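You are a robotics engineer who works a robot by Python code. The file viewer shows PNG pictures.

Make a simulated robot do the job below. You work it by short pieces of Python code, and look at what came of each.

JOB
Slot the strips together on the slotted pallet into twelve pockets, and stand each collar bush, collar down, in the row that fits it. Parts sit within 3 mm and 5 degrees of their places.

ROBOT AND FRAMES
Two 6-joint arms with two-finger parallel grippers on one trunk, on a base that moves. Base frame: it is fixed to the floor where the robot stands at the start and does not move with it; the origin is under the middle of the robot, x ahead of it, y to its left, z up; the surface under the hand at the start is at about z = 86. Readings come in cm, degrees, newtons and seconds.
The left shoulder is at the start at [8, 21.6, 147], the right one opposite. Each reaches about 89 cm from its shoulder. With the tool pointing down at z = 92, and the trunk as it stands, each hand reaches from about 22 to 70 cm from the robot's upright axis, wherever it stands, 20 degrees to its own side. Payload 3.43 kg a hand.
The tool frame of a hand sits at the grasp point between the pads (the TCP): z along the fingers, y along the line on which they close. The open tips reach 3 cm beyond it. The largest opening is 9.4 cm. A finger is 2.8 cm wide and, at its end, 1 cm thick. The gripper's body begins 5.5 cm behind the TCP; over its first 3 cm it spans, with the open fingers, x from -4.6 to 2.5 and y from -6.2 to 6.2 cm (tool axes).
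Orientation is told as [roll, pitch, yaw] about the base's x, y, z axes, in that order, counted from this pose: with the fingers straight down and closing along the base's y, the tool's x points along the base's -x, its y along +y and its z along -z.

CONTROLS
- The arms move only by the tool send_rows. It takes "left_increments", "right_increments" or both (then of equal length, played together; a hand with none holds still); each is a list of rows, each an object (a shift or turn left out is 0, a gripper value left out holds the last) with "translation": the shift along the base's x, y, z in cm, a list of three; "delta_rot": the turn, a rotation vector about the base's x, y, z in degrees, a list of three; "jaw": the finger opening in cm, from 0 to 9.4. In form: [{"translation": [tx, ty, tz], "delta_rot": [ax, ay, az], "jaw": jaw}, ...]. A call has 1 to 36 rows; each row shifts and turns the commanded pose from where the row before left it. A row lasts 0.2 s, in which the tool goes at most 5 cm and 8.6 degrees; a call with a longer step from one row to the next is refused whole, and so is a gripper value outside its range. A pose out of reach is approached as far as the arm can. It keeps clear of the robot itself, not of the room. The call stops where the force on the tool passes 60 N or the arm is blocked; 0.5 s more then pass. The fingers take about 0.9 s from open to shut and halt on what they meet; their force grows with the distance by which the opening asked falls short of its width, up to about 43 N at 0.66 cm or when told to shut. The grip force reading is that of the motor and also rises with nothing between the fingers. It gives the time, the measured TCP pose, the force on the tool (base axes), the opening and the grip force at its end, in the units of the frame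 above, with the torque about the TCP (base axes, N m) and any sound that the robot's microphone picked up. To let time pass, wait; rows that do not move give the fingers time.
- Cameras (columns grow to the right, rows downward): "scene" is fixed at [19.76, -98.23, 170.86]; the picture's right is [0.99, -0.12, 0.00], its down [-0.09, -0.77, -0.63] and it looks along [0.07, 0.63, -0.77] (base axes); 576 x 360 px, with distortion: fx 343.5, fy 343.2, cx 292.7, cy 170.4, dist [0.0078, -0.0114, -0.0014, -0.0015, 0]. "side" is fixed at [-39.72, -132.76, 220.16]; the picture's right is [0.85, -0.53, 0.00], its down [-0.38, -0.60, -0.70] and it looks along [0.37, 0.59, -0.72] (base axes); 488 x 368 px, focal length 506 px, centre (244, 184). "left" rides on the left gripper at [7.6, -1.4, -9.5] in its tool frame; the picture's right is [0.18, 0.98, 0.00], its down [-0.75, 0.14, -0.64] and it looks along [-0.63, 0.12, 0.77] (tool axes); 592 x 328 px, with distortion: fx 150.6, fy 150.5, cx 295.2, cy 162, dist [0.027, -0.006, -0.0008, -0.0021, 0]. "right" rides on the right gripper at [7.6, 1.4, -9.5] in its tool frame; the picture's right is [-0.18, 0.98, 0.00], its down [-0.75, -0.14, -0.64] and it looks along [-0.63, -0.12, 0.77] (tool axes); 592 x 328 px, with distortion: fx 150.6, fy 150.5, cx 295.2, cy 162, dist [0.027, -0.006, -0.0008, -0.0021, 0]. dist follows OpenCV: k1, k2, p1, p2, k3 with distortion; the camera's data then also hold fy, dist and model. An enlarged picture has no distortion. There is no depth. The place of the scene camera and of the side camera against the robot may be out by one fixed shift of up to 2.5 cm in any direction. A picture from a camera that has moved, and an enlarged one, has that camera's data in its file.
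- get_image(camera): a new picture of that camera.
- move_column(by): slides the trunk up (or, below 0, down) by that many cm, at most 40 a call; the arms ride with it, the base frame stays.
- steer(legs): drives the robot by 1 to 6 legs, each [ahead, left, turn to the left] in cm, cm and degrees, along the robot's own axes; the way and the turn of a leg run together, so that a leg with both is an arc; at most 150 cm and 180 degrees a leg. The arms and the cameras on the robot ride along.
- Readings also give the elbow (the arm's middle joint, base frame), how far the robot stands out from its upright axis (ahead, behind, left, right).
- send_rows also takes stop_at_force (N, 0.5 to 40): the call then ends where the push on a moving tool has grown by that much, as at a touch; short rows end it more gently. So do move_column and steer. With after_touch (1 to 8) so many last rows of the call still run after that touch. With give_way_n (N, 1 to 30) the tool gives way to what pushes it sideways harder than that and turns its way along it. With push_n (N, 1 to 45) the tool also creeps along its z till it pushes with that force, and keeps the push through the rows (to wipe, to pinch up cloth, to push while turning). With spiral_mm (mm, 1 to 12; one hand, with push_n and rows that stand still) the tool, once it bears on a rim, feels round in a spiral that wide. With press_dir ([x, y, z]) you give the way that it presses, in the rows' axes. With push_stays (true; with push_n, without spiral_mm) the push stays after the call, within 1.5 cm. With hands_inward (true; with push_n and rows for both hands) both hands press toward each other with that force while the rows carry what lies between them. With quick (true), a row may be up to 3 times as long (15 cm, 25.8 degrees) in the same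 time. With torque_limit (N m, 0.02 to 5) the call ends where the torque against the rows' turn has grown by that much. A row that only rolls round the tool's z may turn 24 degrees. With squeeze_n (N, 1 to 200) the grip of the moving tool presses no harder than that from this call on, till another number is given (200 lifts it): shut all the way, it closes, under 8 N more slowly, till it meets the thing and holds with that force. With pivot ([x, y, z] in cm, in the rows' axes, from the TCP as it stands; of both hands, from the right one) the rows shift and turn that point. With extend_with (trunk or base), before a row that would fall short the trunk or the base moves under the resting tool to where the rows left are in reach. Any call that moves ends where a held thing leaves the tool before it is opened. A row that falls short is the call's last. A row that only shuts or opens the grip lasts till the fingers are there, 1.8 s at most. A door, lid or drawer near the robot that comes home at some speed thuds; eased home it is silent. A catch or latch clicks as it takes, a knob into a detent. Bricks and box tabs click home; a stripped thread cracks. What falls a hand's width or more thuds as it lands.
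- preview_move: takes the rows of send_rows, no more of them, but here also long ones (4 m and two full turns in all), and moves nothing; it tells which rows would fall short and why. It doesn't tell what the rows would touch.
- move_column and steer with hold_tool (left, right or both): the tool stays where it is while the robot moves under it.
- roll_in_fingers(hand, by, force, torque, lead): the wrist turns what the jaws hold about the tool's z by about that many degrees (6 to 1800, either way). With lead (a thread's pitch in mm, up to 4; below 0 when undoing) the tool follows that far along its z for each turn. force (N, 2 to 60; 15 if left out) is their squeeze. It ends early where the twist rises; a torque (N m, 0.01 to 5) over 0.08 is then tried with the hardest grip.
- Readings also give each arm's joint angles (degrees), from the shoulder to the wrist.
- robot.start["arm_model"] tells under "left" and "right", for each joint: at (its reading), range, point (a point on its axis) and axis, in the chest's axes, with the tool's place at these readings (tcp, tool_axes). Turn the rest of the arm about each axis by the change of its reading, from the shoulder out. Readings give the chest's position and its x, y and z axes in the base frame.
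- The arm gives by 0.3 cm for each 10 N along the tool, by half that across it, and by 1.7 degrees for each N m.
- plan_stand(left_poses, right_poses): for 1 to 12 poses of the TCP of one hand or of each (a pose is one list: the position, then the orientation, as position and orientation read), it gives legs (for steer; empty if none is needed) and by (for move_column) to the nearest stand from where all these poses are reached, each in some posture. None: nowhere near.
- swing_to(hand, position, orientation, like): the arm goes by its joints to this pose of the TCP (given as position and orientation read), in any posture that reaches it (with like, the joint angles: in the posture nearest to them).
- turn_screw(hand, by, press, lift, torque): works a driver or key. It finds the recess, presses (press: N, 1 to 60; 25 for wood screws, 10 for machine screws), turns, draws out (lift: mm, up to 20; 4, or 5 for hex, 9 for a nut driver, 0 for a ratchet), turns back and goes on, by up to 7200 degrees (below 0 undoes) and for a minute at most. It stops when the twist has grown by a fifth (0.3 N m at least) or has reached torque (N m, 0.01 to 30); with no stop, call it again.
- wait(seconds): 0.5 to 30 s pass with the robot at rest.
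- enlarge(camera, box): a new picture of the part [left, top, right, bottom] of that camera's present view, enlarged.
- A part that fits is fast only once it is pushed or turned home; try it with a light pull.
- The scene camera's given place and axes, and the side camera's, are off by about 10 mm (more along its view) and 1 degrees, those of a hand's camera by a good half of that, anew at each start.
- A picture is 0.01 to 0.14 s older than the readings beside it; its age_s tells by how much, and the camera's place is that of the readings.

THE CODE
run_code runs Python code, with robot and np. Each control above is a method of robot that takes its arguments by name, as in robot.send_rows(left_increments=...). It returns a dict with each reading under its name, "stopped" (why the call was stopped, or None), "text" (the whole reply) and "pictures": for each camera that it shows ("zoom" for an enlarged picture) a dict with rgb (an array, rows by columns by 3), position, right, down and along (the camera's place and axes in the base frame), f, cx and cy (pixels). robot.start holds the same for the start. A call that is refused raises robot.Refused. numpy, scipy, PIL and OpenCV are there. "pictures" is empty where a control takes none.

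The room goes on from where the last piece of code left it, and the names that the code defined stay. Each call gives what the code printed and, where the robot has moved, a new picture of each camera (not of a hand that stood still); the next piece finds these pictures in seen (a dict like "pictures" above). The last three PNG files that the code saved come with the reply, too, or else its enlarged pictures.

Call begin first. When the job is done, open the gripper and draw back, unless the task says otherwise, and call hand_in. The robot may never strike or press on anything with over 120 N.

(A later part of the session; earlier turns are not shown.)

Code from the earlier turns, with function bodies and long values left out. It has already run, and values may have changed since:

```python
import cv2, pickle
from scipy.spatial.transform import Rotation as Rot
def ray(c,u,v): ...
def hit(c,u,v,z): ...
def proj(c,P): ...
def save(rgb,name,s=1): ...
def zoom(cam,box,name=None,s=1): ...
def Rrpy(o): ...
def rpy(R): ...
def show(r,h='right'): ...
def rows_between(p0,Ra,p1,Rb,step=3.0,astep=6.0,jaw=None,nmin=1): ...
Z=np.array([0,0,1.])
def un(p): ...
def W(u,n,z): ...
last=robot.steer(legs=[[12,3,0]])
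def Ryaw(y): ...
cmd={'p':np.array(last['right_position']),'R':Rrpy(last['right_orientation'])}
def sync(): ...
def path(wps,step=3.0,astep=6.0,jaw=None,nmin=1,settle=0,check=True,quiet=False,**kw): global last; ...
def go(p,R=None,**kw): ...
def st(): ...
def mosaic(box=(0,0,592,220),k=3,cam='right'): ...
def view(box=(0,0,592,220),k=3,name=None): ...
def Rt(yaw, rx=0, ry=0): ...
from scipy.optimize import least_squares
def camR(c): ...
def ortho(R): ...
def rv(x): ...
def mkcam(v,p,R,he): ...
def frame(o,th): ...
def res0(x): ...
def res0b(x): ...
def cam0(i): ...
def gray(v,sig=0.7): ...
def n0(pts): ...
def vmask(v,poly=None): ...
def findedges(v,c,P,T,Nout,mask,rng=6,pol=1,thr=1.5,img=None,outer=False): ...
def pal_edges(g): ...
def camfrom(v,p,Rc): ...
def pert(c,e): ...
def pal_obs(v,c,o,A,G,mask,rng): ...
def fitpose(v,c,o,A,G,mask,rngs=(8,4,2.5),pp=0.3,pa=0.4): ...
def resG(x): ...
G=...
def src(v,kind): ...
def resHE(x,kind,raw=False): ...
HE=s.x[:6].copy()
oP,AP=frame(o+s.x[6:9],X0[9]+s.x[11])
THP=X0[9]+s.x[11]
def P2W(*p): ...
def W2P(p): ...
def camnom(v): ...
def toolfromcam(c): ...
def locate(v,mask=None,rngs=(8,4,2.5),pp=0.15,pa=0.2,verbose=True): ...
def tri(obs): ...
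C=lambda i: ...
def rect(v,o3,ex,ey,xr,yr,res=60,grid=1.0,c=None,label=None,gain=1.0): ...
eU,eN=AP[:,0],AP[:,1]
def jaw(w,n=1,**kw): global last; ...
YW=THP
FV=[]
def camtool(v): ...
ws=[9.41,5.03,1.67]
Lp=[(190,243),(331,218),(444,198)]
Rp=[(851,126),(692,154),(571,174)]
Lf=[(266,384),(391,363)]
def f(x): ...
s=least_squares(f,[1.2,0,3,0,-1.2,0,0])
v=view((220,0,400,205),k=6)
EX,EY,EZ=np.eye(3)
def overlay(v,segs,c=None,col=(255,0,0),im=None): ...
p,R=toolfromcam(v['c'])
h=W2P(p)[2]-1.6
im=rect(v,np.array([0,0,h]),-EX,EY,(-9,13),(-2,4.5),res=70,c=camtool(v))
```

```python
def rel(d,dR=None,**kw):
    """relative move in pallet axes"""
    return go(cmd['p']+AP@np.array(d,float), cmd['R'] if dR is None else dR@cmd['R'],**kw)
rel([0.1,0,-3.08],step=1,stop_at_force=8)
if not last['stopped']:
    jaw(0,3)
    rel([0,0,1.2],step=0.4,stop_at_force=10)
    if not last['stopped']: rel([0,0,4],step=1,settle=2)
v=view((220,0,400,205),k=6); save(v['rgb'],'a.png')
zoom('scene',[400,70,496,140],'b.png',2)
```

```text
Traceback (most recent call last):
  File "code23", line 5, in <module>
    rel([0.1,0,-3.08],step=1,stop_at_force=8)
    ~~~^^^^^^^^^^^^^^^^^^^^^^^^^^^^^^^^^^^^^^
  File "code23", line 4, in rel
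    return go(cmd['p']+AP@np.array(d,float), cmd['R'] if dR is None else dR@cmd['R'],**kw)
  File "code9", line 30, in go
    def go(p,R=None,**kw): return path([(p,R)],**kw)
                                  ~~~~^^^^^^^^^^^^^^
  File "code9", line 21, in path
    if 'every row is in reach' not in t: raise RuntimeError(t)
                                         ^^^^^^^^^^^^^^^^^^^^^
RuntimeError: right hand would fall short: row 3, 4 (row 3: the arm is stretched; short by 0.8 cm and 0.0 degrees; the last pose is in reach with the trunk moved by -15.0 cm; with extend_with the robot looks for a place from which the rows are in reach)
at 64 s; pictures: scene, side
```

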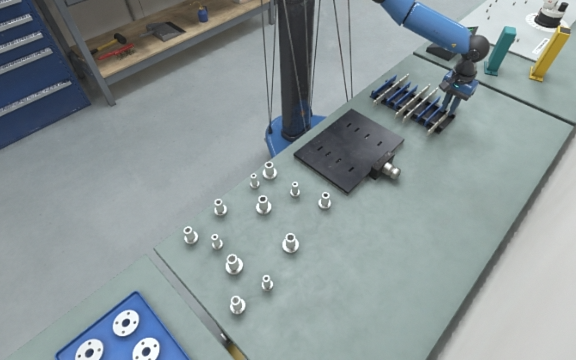

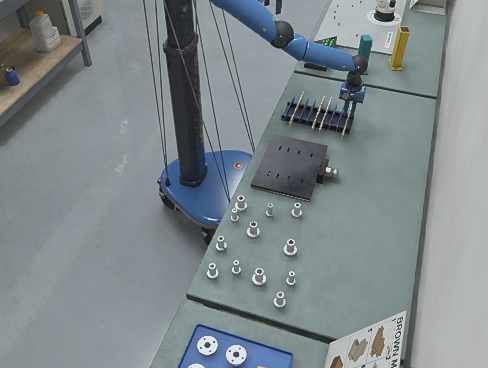

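```python
rel([0,0,5],settle=1)
def column(by):
    global last
    last=robot.move_column(by=by); cmd['p']=cmd['p']+np.array([0,0,by]); st(); print(last['chest position'])
column(-4.0)
go(P2W(33.05,21.8,5.6),Ryaw(YW),settle=3)
def hover_view(ztop=1.6,name='a.png',box=(220,0,400,205)):
    v=view(box,k=6); v['c']=camnom(v)
    p,R=toolfromcam(v['c']); h=W2P(p)[2]-ztop; print('height',round(h,2),W2P(p).round(2))
    im=rect(v,np.array([0,0,h]),-EX,EY,(-9,10),(-2,4.5),res=70,c=camtool(v)); save(im,name); return v
v=hover_view()
```

```text
t 65.1 stop None un [52.29 67.76 98.99] cmd [52.45 67.67 98.97] ori [-0.1, -0.1, 39.7] Fun [ 0.4  0.  -0.4] Tun [ 0.01 -0.04  0.02] w 1.67 g 0.1
t 66.2 stop None un [52.16 67.81 95.12] cmd [52.45 67.67 94.97] ori [-0.2, -0.1, 39.7] Fun [ 0.   0.3 -0.7] Tun [0. 0. 0.] w 1.67 g 0.1
[47.33, 35.56, 145.91]
t 67.1 stop None un [52.28 67.61 94.03] cmd [52.45 67.67 93.97] ori [-0.1, -0.1, 39.7] Fun [-0.9 -0.2 -0.2] Tun [-0.03  0.02  0.01] w 1.67 g 0.1
height 4.06 [32.88 21.74  5.66]
at 67 s; pictures: scene, left, side, a.png
```

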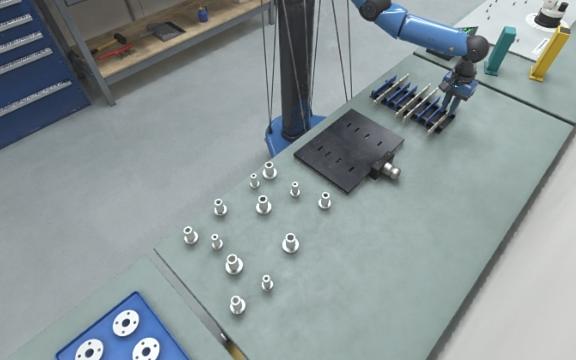

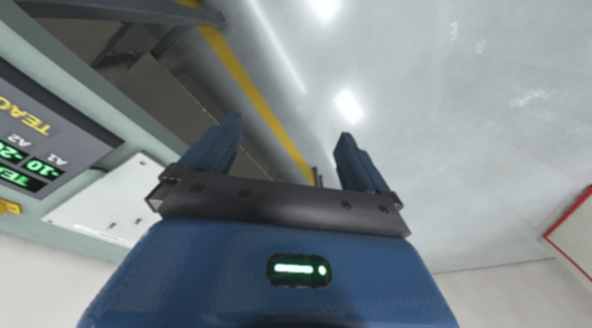

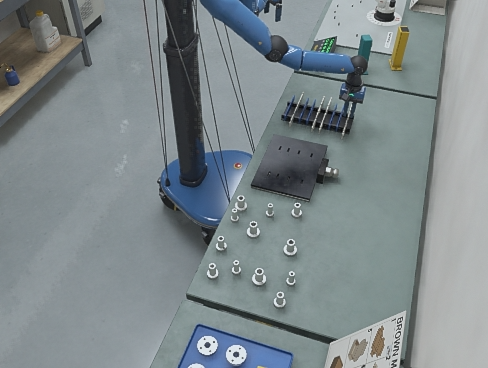

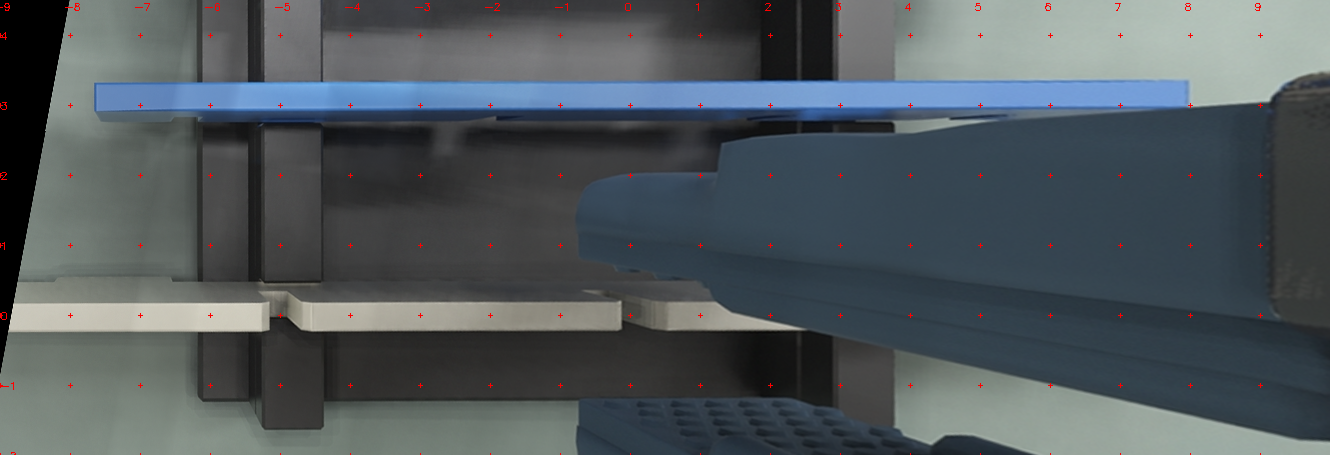

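```python
rel([0.17,0,-3.0],step=1,stop_at_force=8)
if not last['stopped']:
    jaw(0,3)
    rel([0,0,1.2],step=0.4,stop_at_force=10)
    if not last['stopped']: rel([0,0,4],step=1,settle=2)
v=view((220,0,400,205),k=6); save(v['rgb'],'a.png')
zoom('scene',[400,70,496,140],'b.png',2)
```

```text
t 68.7 stop None un [52.35 67.68 91.18] cmd [52.62 67.68 90.97] ori [-0.1, -0.1, 39.7] Fun [-0.1  0.4 -0.4] Tun [0.02 0.01 0.  ] w 1.67 g 0.0
t 69.8 stop None un [52.36 67.68 91.16] cmd [52.62 67.68 90.97] ori [-0.1, 0.0, 39.7] Fun [ 0.4 -0.7 -0.5] Tun [0.   0.03 0.01] w 0.32 g 43.4
t 71.0 stop None un [52.25 67.78 92.11] cmd [52.62 67.68 92.17] ori [-0.1, -0.1, 39.7] Fun [-0.3 -0.1 -0.6] Tun [-0.02 -0.02 -0.02] w 0.32 g 42.5
t 72.2 stop None un [52.42 67.7  96.34] cmd [52.62 67.68 96.17] ori [-0.1, 0.0, 39.7] Fun [-1.2  0.2  0.4] Tun [-0.    0.05  0.02] w 0.32 g 44.0
at 72 s; pictures: scene, right, side, a.png, b.png
```

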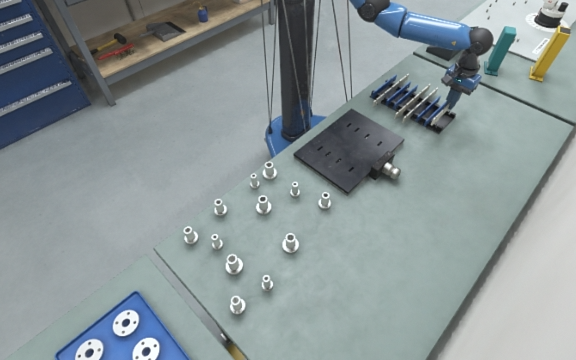

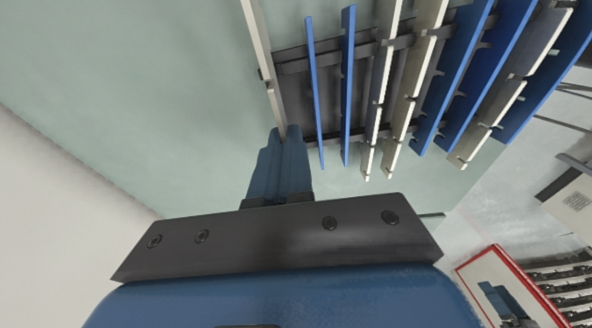

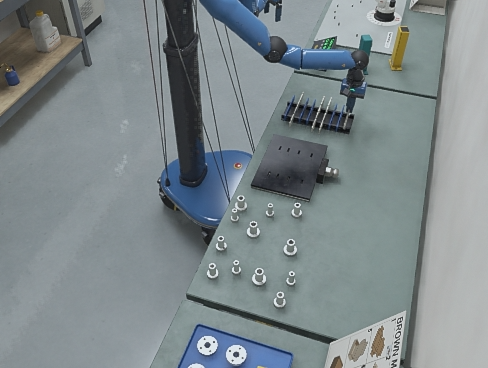

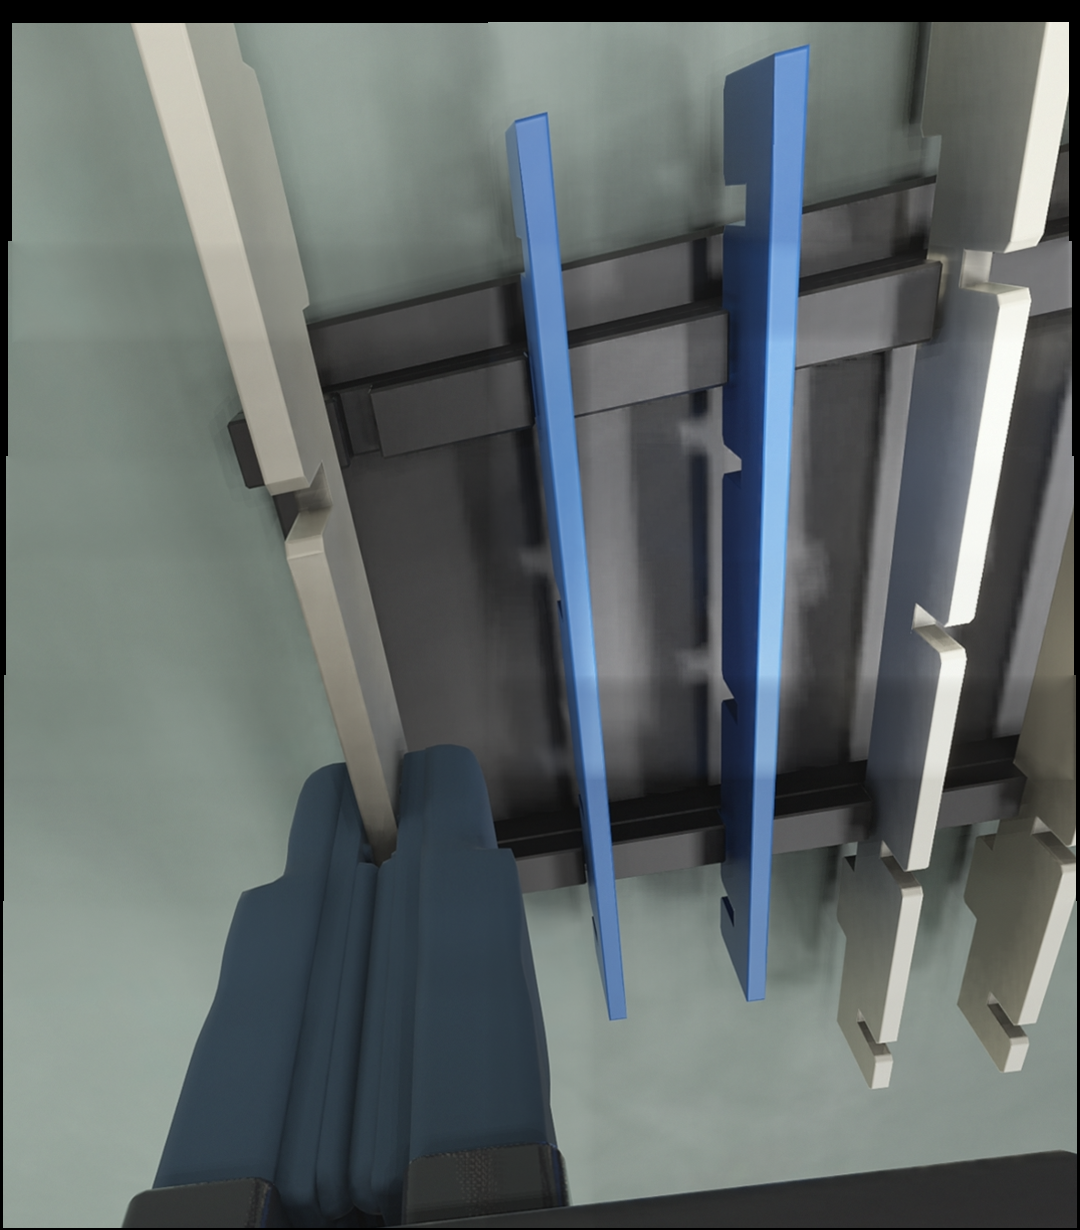

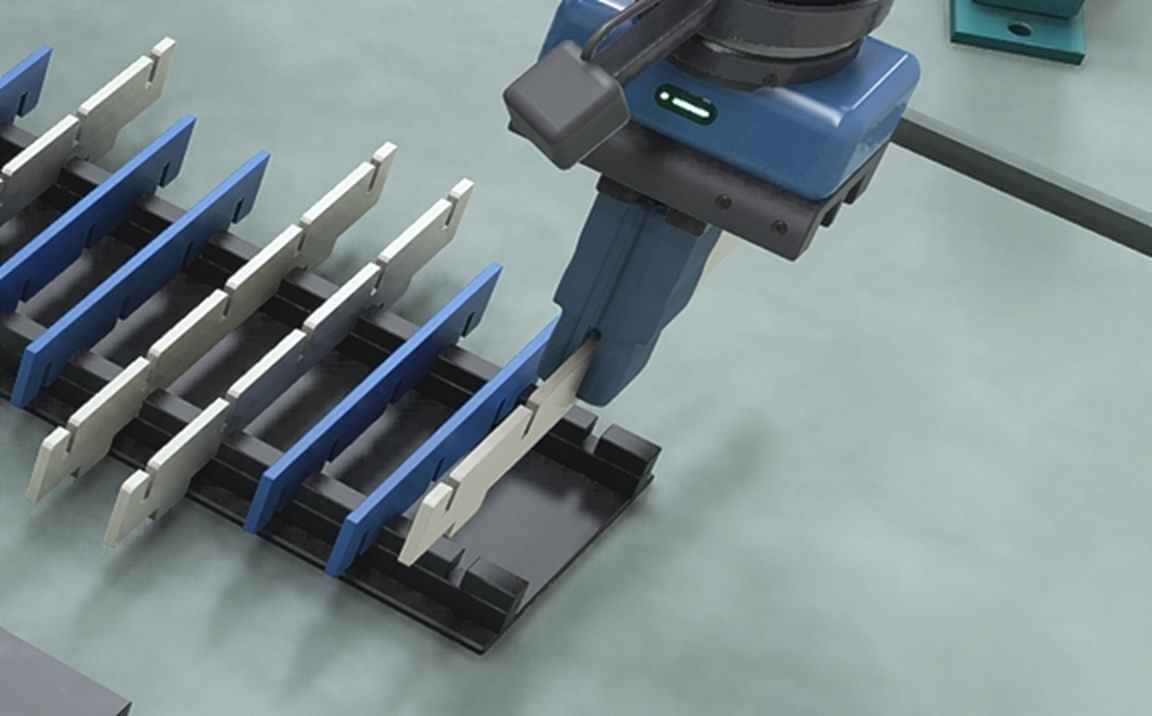

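```python
path([(P2W(33,20,10),None),(P2W(12,12.6,10),None),(P2W(0,12.6,9),None)],step=2.5)
go(P2W(0,12.6,5.5),step=1,settle=3)
BH=(190,0,490,205)
v=view(BH,k=5); 
def n6(pts,box=(220,0)): return (np.array(pts,float)-[(295.2-box[0])*6,(162-box[1])*6])/(150.6*6)
MASK_BODY=n0([(440,662),(470,636),(1205,568),(1275,662),(1275,1100),(440,1100)])
MASK_SHUT=n6([(110,1240),(120,1180),(148,1165),(228,880),(272,860),(300,755),(445,730),(490,750),(508,835),(528,840),(566,1130),(585,1240)])
def hull(c,pts,pad=6):
    pts=np.array(pts,float); pts=pts[(pts-c['position'])@c['along']>1]
    q=proj(c,pts); q=np.vstack([q+d for d in [(pad,pad),(-pad,pad),(pad,-pad),(-pad,-pad)]])
    q=np.clip(q,-5000,5000)
    h=cv2.convexHull(q.astype(np.float32))[:,0,:]
    return (h-[c['cx'],c['cy']])/c['f']
def boxpts(x,y,z): return [[a,b,c] for a in x for b in y for c in z]
def held_mask(v,extra=[],xr=(-11.5,10),zb=4.45):
    return vmask(v,[MASK_BODY,MASK_SHUT,hull(camtool(v),boxpts(xr,(-.25,.25),(1.0,zb)))]+extra)
m=held_mask(v); locate(v,m,rngs=(10,5,3))
p,R=toolfromcam(v['c']); print(W2P(p).round(2),rpy(R).round(2))
im=v['rgb'].copy(); im[~m]=im[~m]*0.7
idx,Q,n=pal_obs(v,v['c'],oP,AP,G,m,3)
for q in Q: cv2.circle(im,tuple(q.round().astype(int)),2,(255,0,0),-1)
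save(im,'a.png')
save(np.vstack([rect(v,np.array([0,0,1.05]),-EX,EY,(-9,0),(-1,1.5),res=140,c=camtool(v),grid=0.5),rect(v,np.array([0,0.2,0]),-EX,-EZ,(-9,0),(-5,-0.5),res=140,c=camtool(v),grid=0.5)]),'b.png')
```

```text
t 76.0 stop None un [19.28 58.   97.29] cmd [19.6  57.79 97.37] ori [-0.1, 0.0, 39.7] Fun [ 0.2 -0.2 -0.6] Tun [0.02 0.03 0.02] w 0.32 g 43.2
t 77.4 stop None un [19.47 57.91 93.71] cmd [19.6  57.79 93.87] ori [-0.1, -0.1, 39.7] Fun [0.6 1.  0. ] Tun [0.01 0.02 0.01] w 0.32 g 43.1
loc n 101 res 0.19 dp [0.04 0.04 0.06] dr [ 0.23 -0.04 -0.03]
[-0.09 12.73  5.39] [ 0.13 -0.06 39.67]
at 77 s; pictures: scene, right, side, a.png, b.png
```

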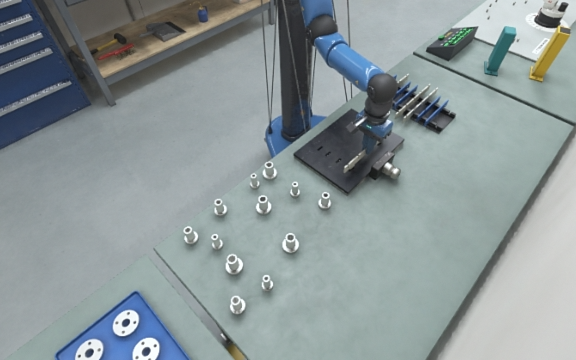

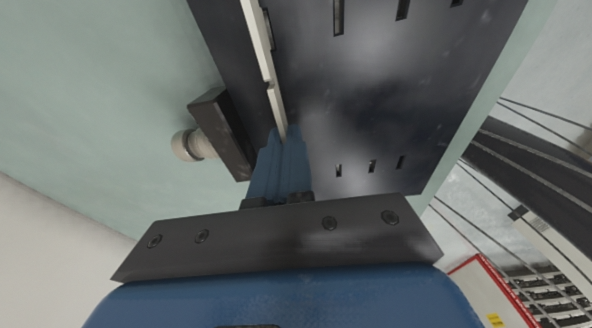

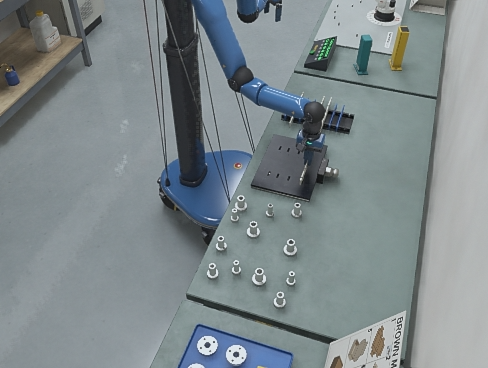

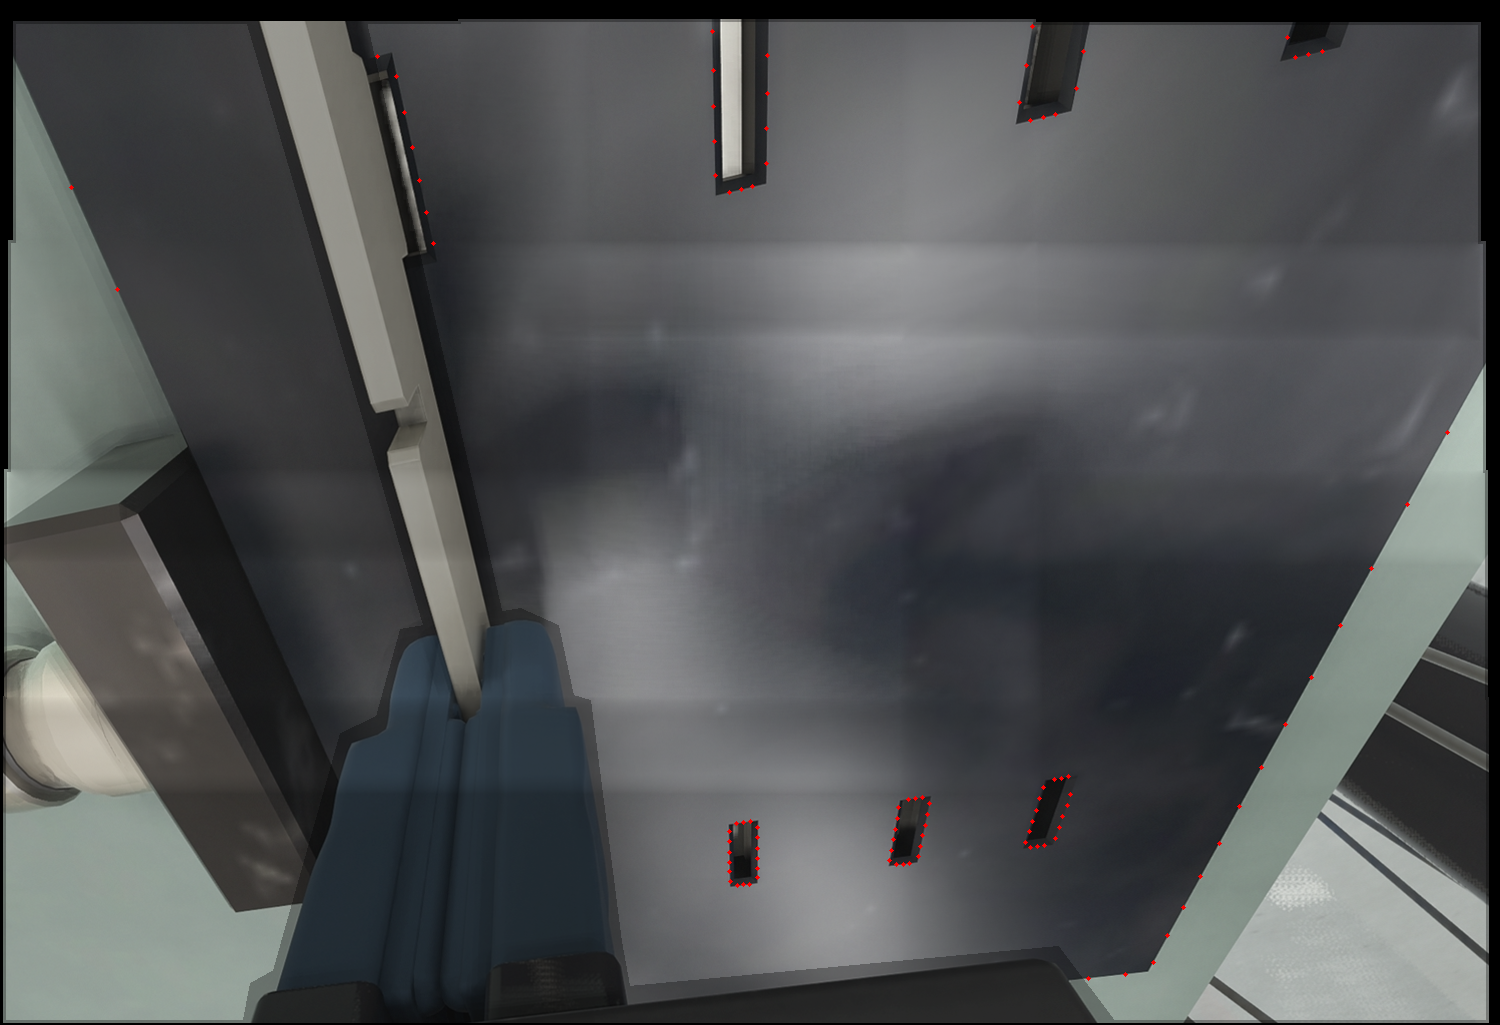

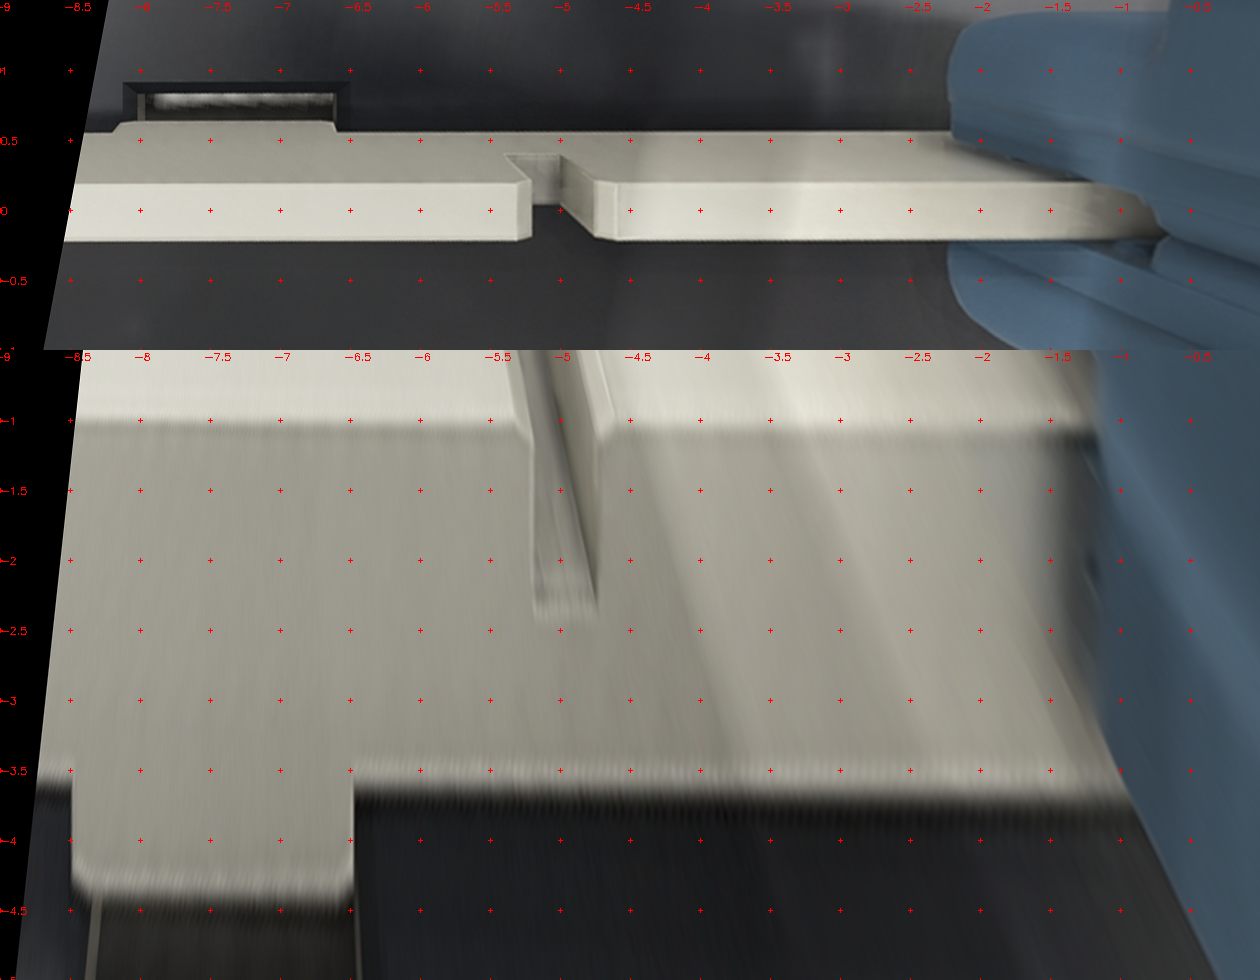

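```python
def correct(v,pt,Rtg,frac=1.0,**kw):
    """move so that the seen tool pose goes to pt (pallet coords), Rtg"""
    p,R=toolfromcam(v['c']); d=P2W(*pt)-p; dR=Rtg@R.T
    print('corr',(d@AP).round(2),(Rot.from_matrix(dR).as_rotvec(degrees=True)@AP).round(2))
    assert np.linalg.norm(d[:2])<3 and np.linalg.norm(Rot.from_matrix(dR).as_rotvec(degrees=True))<4
    kw.setdefault('step',0.5); kw.setdefault('settle',3)
    return go(cmd['p']+d,dR@cmd['R'],**kw)
def look(mf,box=BH,k=5,rngs=(10,5,3),name=None):
    v=view(box,k=k); m=mf(v); locate(v,m,rngs=rngs)
    p,R=toolfromcam(v['c']); print('seen tool',W2P(p).round(2),'yaw',round(rpy(R)[2]-THP,2),'tilt(u,n)',(R[:,2]@AP)[:2].round(4))
    if name:
        im=v['rgb'].copy(); im[~m]=im[~m]*0.85
        for q in pal_obs(v,v['c'],oP,AP,G,m,3)[1]: cv2.circle(im,tuple(q.round().astype(int)),2,(255,0,0),-1)
        save(im,name,0.8)
    return v
correct(v,[-0.01,12.6,4.75],Ryaw(THP))
v=look(held_mask,name='a.png')
zoom('scene',[325,125,405,180],'b.png',2)
```

```text
corr [ 0.08 -0.13 -0.64] [-0.13 -0.06  0.14]
t 78.8 stop None un [19.4  57.61 93.27] cmd [19.67 57.66 93.22] ori [-0.1, -0.1, 39.7] Fun [-0.3  1.2  0.3] Tun [-0.01  0.02  0.01] w 0.32 g 43.1
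loc n 92 res 0.18 dp [ 0.14  0.19 -0.12] dr [ 0.26 -0.   -0.04]
seen tool [-0.05 12.57  4.77] yaw -0.15 tilt(u,n) [ 0.0016 -0.0028]
at 79 s; pictures: scene, right, side, a.png, b.png
```

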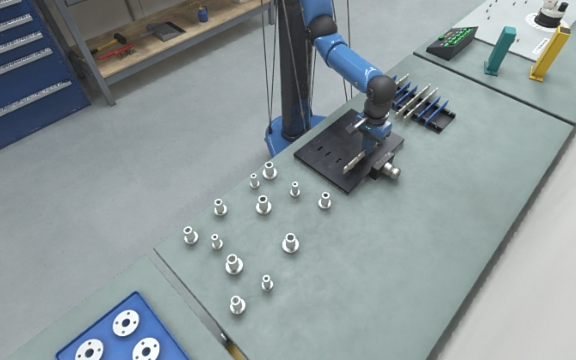

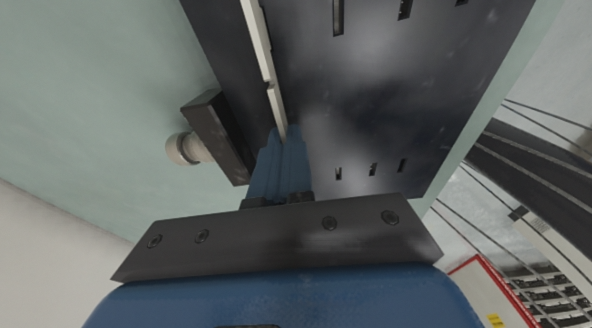

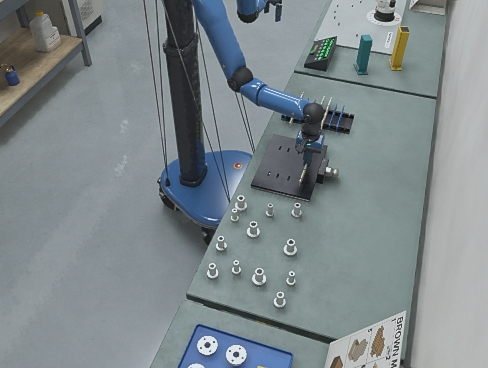

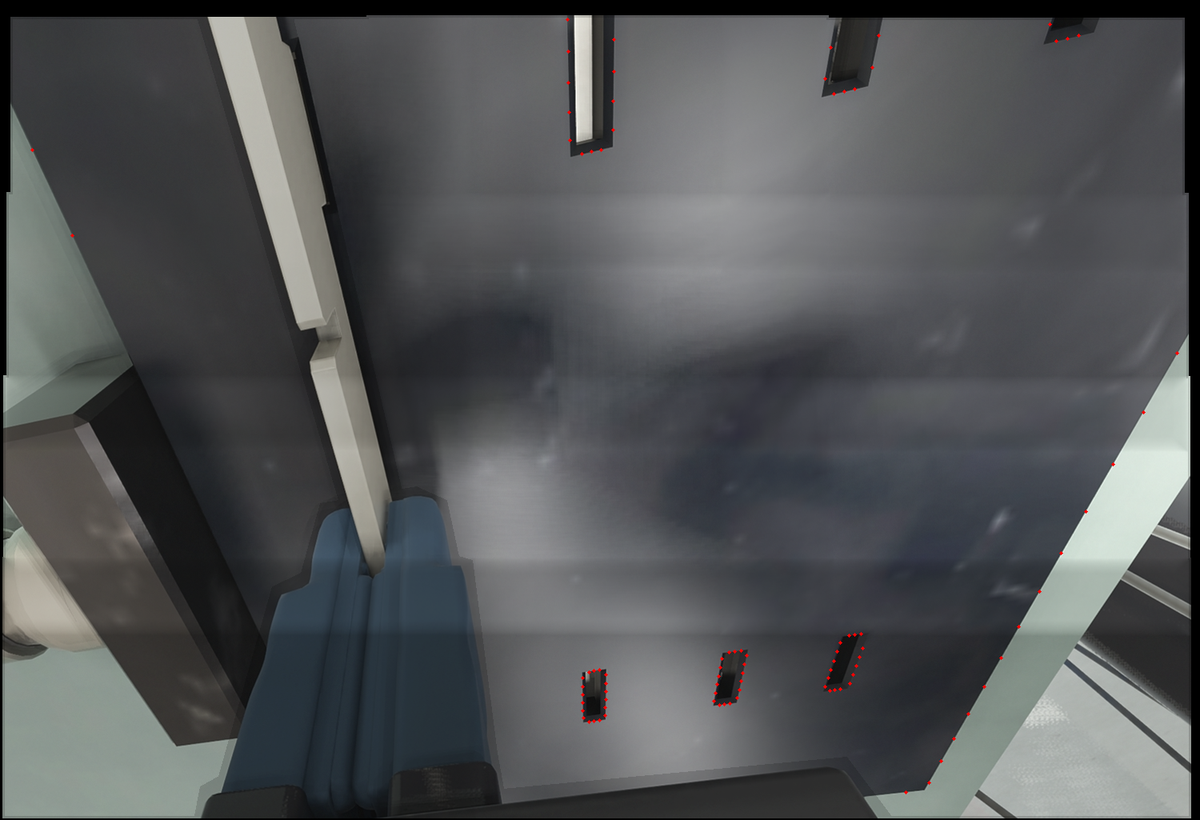

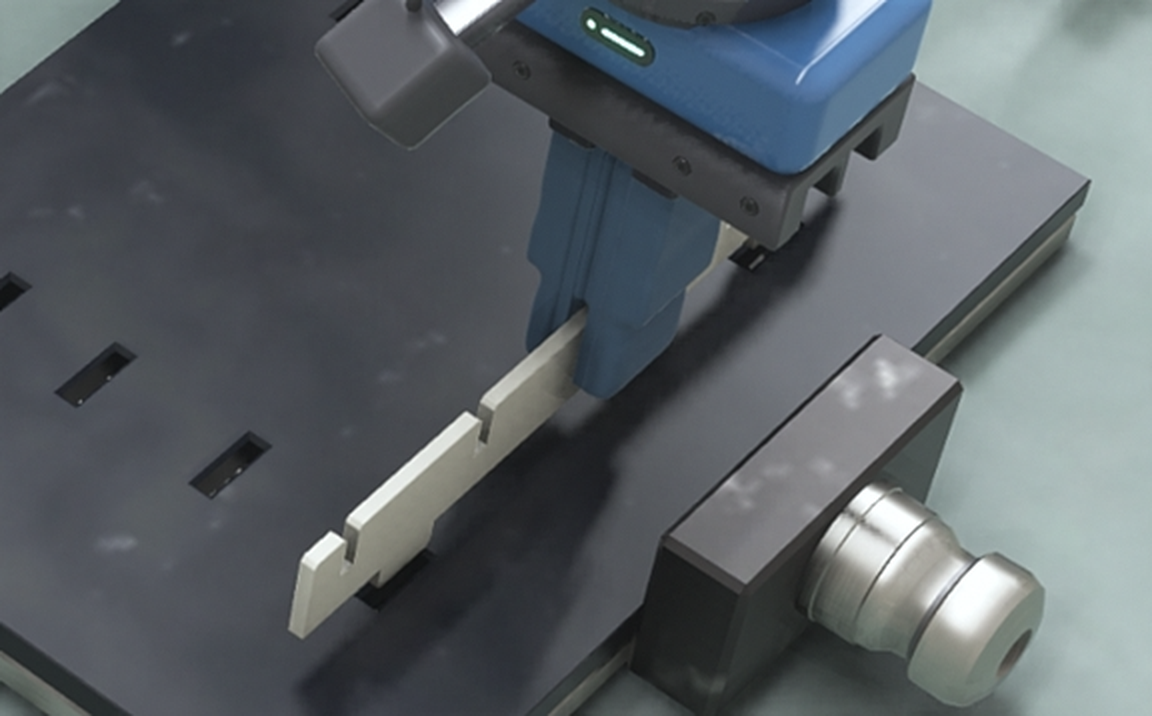

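```python
def down(total,step=0.2,fmax=8,lat=(0,0)):
    done=0; first=True
    while done<total-1e-6:
        d=min(step,total-done)
        rel([lat[0]*first,lat[1]*first,-d],step=0.1,settle=2,stop_at_force=fmax); done+=d; first=False
        if last['stopped'] or last['right_ft_force'][2]>fmax*0.6: break
    return done
print(down(1.5,0.3,10,lat=(0.03,0.03)))
v=look(held_mask,name='a.png')
zoom('scene',[325,125,405,180],'b.png',2)
```

```text
t 80.1 stop None un [19.46 57.67 93.  ] cmd [19.7  57.7  92.92] ori [-0.1, -0.1, 39.7] Fun [-0.1 -0.5 -0.5] Tun [-0.03  0.02  0.  ] w 0.32 g 43.0
t 81.3 stop None un [19.56 57.83 92.76] cmd [19.7  57.7  92.62] ori [-0.1, -0.1, 39.7] Fun [-0.3 -0.3 -0.2] Tun [0.01 0.01 0.01] w 0.32 g 42.8
t 82.5 stop None un [19.52 57.65 92.36] cmd [19.7  57.7  92.32] ori [-0.1, 0.0, 39.7] Fun [ 0.3 -0.2 -0.2] Tun [-0.01 -0.01  0.01] w 0.32 g 42.7
t 83.7 stop None un [19.46 57.76 92.02] cmd [19.7  57.7  92.02] ori [-0.2, -0.1, 39.7] Fun [ 2.   0.7 -0.5] Tun [-0.05  0.05  0.  ] w 0.32 g 42.5
t 84.9 stop None un [19.58 57.78 91.94] cmd [19.7  57.7  91.72] ori [-0.1, 0.0, 39.7] Fun [ 0.7 -1.3 -0.3] Tun [0.01 0.03 0.02] w 0.32 g 42.4
1.5
loc n 83 res 0.17 dp [-0.06  0.09 -0.08] dr [ 0.19  0.11 -0.04]
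seen tool [-0.06 12.66  3.5 ] yaw -0.16 tilt(u,n) [ 0.0018 -0.0016]
at 85 s; pictures: scene, right, side, a.png, b.png
```

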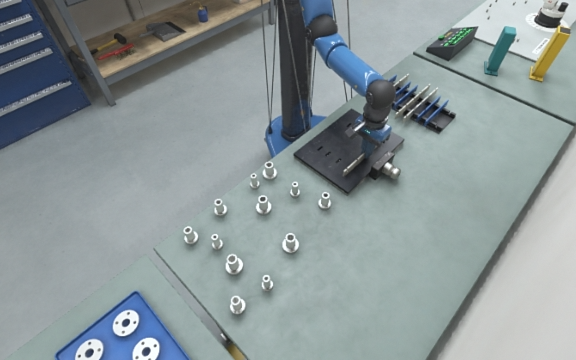

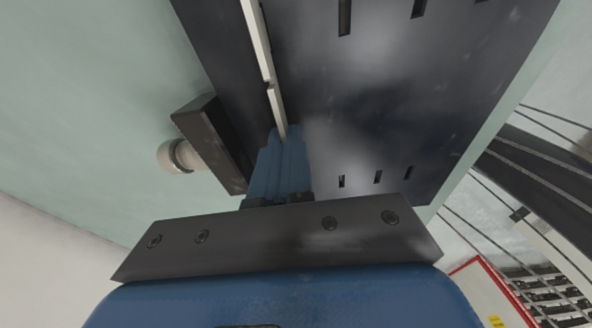

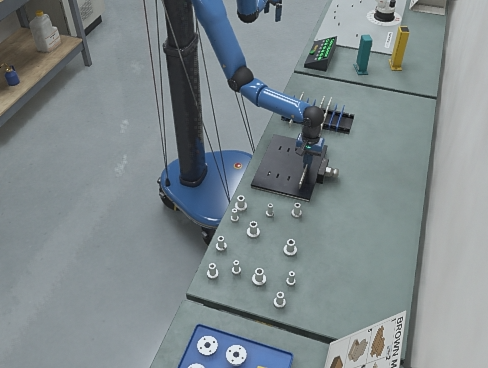

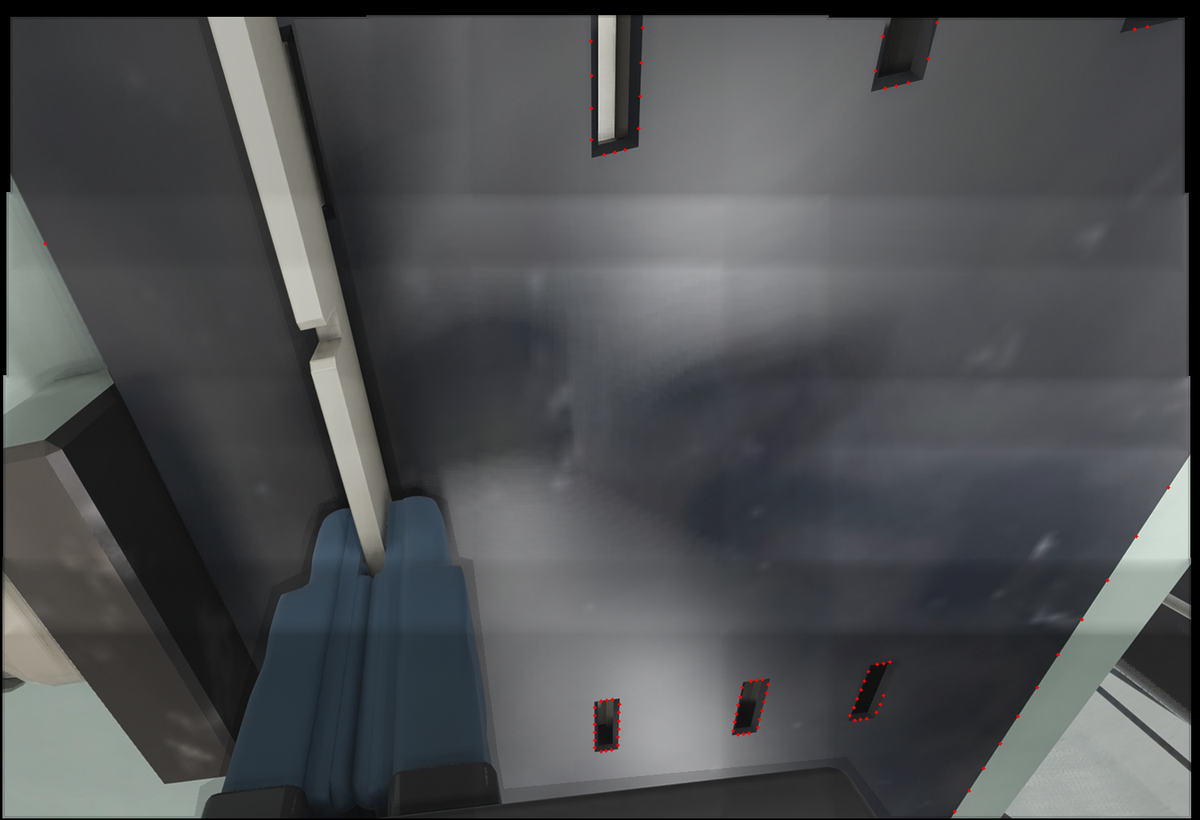

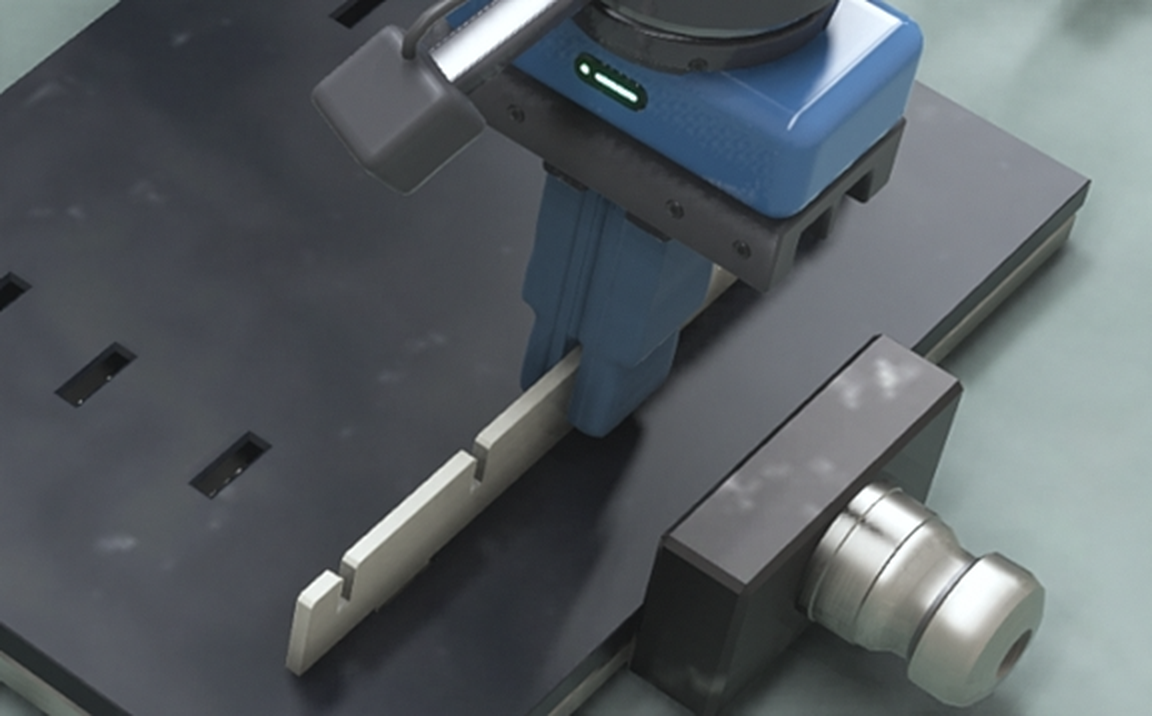

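```python
print(down(0.6,0.15,8))
v=look(held_mask)
print(last['text'][-600:])
zoom('scene',[325,125,405,180],'b.png',2)
```

```text
t 85.9 stop None un [19.58 57.79 91.94] cmd [19.7  57.7  91.57] ori [0.0, 0.0, 39.7] Fun [ 1.3 -1.3  3.1] Tun [ 0.07 -0.02  0.  ] w 0.32 g 43.0
t 86.9 stop None un [19.58 57.78 91.94] cmd [19.7  57.7  91.42] ori [-0.1, 0.0, 39.7] Fun [ 0.9 -2.4  6.2] Tun [ 0.07  0.04 -0.01] w 0.32 g 42.9
0.3
loc n 84 res 0.19 dp [-0.05  0.1  -0.09] dr [ 0.18  0.08 -0.03]
seen tool [-0.06 12.66  3.49] yaw -0.14 tilt(u,n) [ 0.0014 -0.0013]
.94]
right_orientation: [-0.1, 0.0, 39.7]
right_ft_force: [-0.9, 2.4, 6.2]
right_mean force: [-0.91, 1.44, 6.64]
right_torque: [0.08, 0.02, -0.01]
right_width: 0.32
right_grasp_force: 42.9
right_joint angles: [20.4, 22.9, 0.0, 70.8, 0.2, -93.6, -110.0]
right_elbow: [41.77, -0.52, 113.92]
right joints allow a turn about the tool's z of: [280.0, -60.0]
trunk travel left (down, up): [-78.9, 5.1]
robot x, y, heading: [47.38, 35.85, -50.0]
stands out: [59.2, 39.8, 65.5, 49.2]
chest position: [47.2, 35.77, 145.91]
chest axes: [[0.6435, -0.7655, 0.0007], [0.7655, 0.6435, -0.0005], [0.0, 0.0009, 1.0]]
at 87 s; pictures: scene, side, b.png
```

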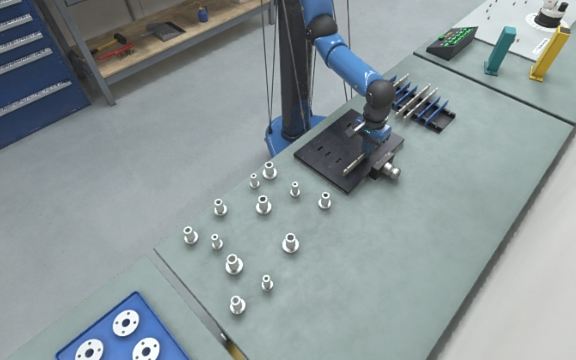

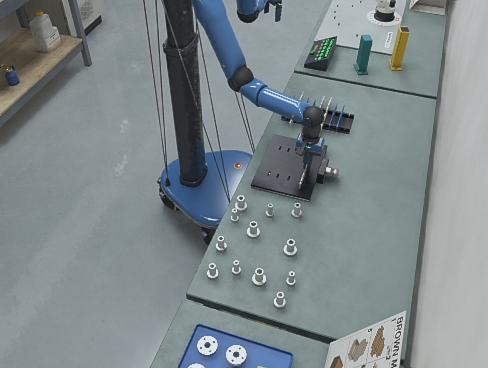

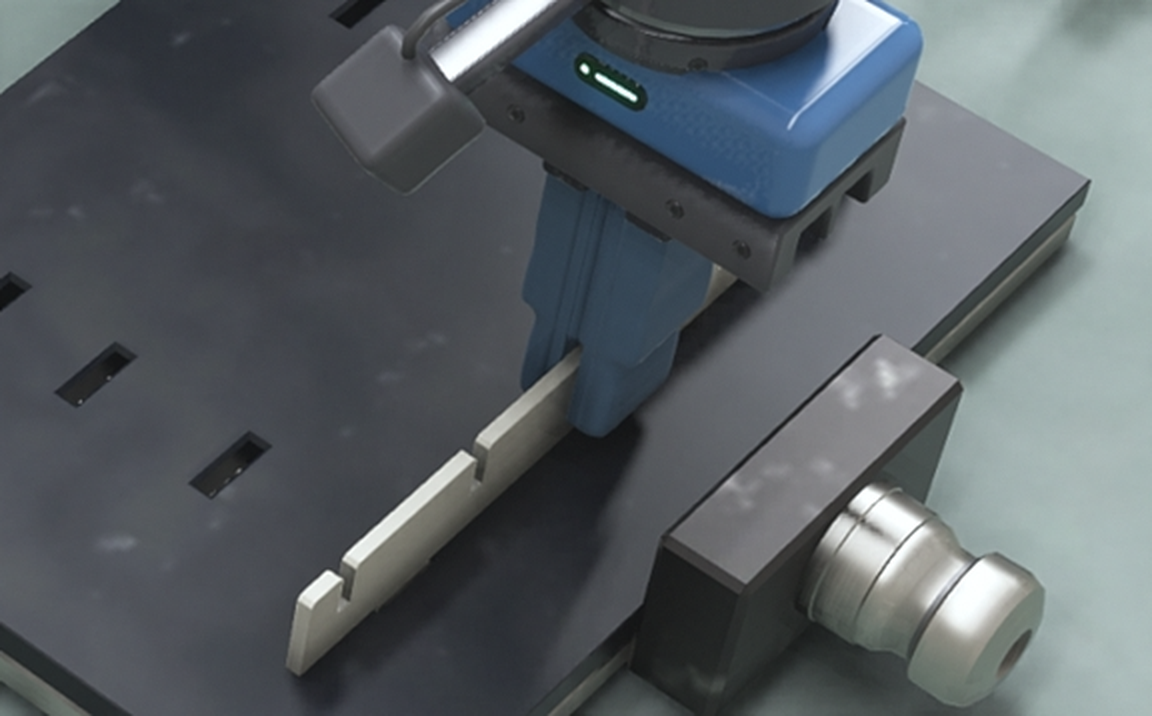

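```python
rel([0,0,0.25],settle=1); jaw(1.6,2); rel([0,0,3],step=1); go(P2W(0,10,10),settle=2)
MASK_16=n6([(70,1240),(80,1185),(185,895),(228,880),(270,765),(335,760),(385,915),(385,1240),(418,1240),(420,860),(445,735),(520,728),(548,830),(578,835),(640,1125),(670,1200),(670,1240)])
placed=[]  # boxes in pallet coords
def placed_polys(v):
    c=camnom(v); out=[]
    for b in placed:
        # split long boxes so that parts behind the camera are dropped safely
        (x0,x1),(y0,y1),z=b; nx=max(1,int((x1-x0)//2)); ny=max(1,int((y1-y0)//2))
        xs=np.linspace(x0,x1,nx+1); ys=np.linspace(y0,y1,ny+1)
        for i in range(nx):
            for j in range(ny):
                pts=np.array([P2W(*p) for p in boxpts(xs[i:i+2],ys[j:j+2],z)])
                if ((pts-c['position'])@c['along']).min()>1: out.append(hull(c,pts,8))
    return out
def mask16(v): return vmask(v,[MASK_BODY,MASK_16]+placed_polys(v))
placed.append(((-11.6,11.6),(12.3,12.9),(0,2.6)))
v=look(mask16,box=(120,0,490,205),k=4,name='a.png')
save(np.vstack([rect(v,P2W(0,0,2.5),eU,eN,(-12,12),(11,14),res=70),rect(v,P2W(0,12.4,0),eU,Z,(-12,12),(-1,3.5),res=70)]),'b.png')
```

```text
t 87.4 stop None un [19.58 57.78 91.94] cmd [19.7  57.7  91.67] ori [-0.2, 0.0, 39.7] Fun [ 1.3 -0.   2. ] Tun [0.02 0.05 0.01] w 0.32 g 43.0
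t 88.4 stop None un [19.49 57.85 91.7 ] cmd [19.7  57.7  91.67] ori [-0.2, 0.0, 39.7] Fun [-0.3  0.3 -0.5] Tun [0.02 0.01 0.01] w 1.6 g 0.2
t 89.4 stop None un [19.49 57.68 94.91] cmd [19.7  57.7  94.67] ori [-0.2, -0.1, 39.6] Fun [-0.7  0.7  0.5] Tun [-0.02 -0.01  0.  ] w 1.6 g 0.1
t 90.4 stop None un [19.64 55.02 98.69] cmd [19.65 55.19 98.37] ori [-0.1, -0.1, 39.6] Fun [-0.7 -0.7  0. ] Tun [-0.01 -0.01  0.02] w 1.6 g 0.1
loc n 108 res 0.13 dp [-0.09  0.17  0.01] dr [0.15 0.02 0.06]
seen tool [-0.09  9.97 10.33] yaw -0.16 tilt(u,n) [ 0.0021 -0.0009]
at 90 s; pictures: scene, right, side, a.png, b.png
```

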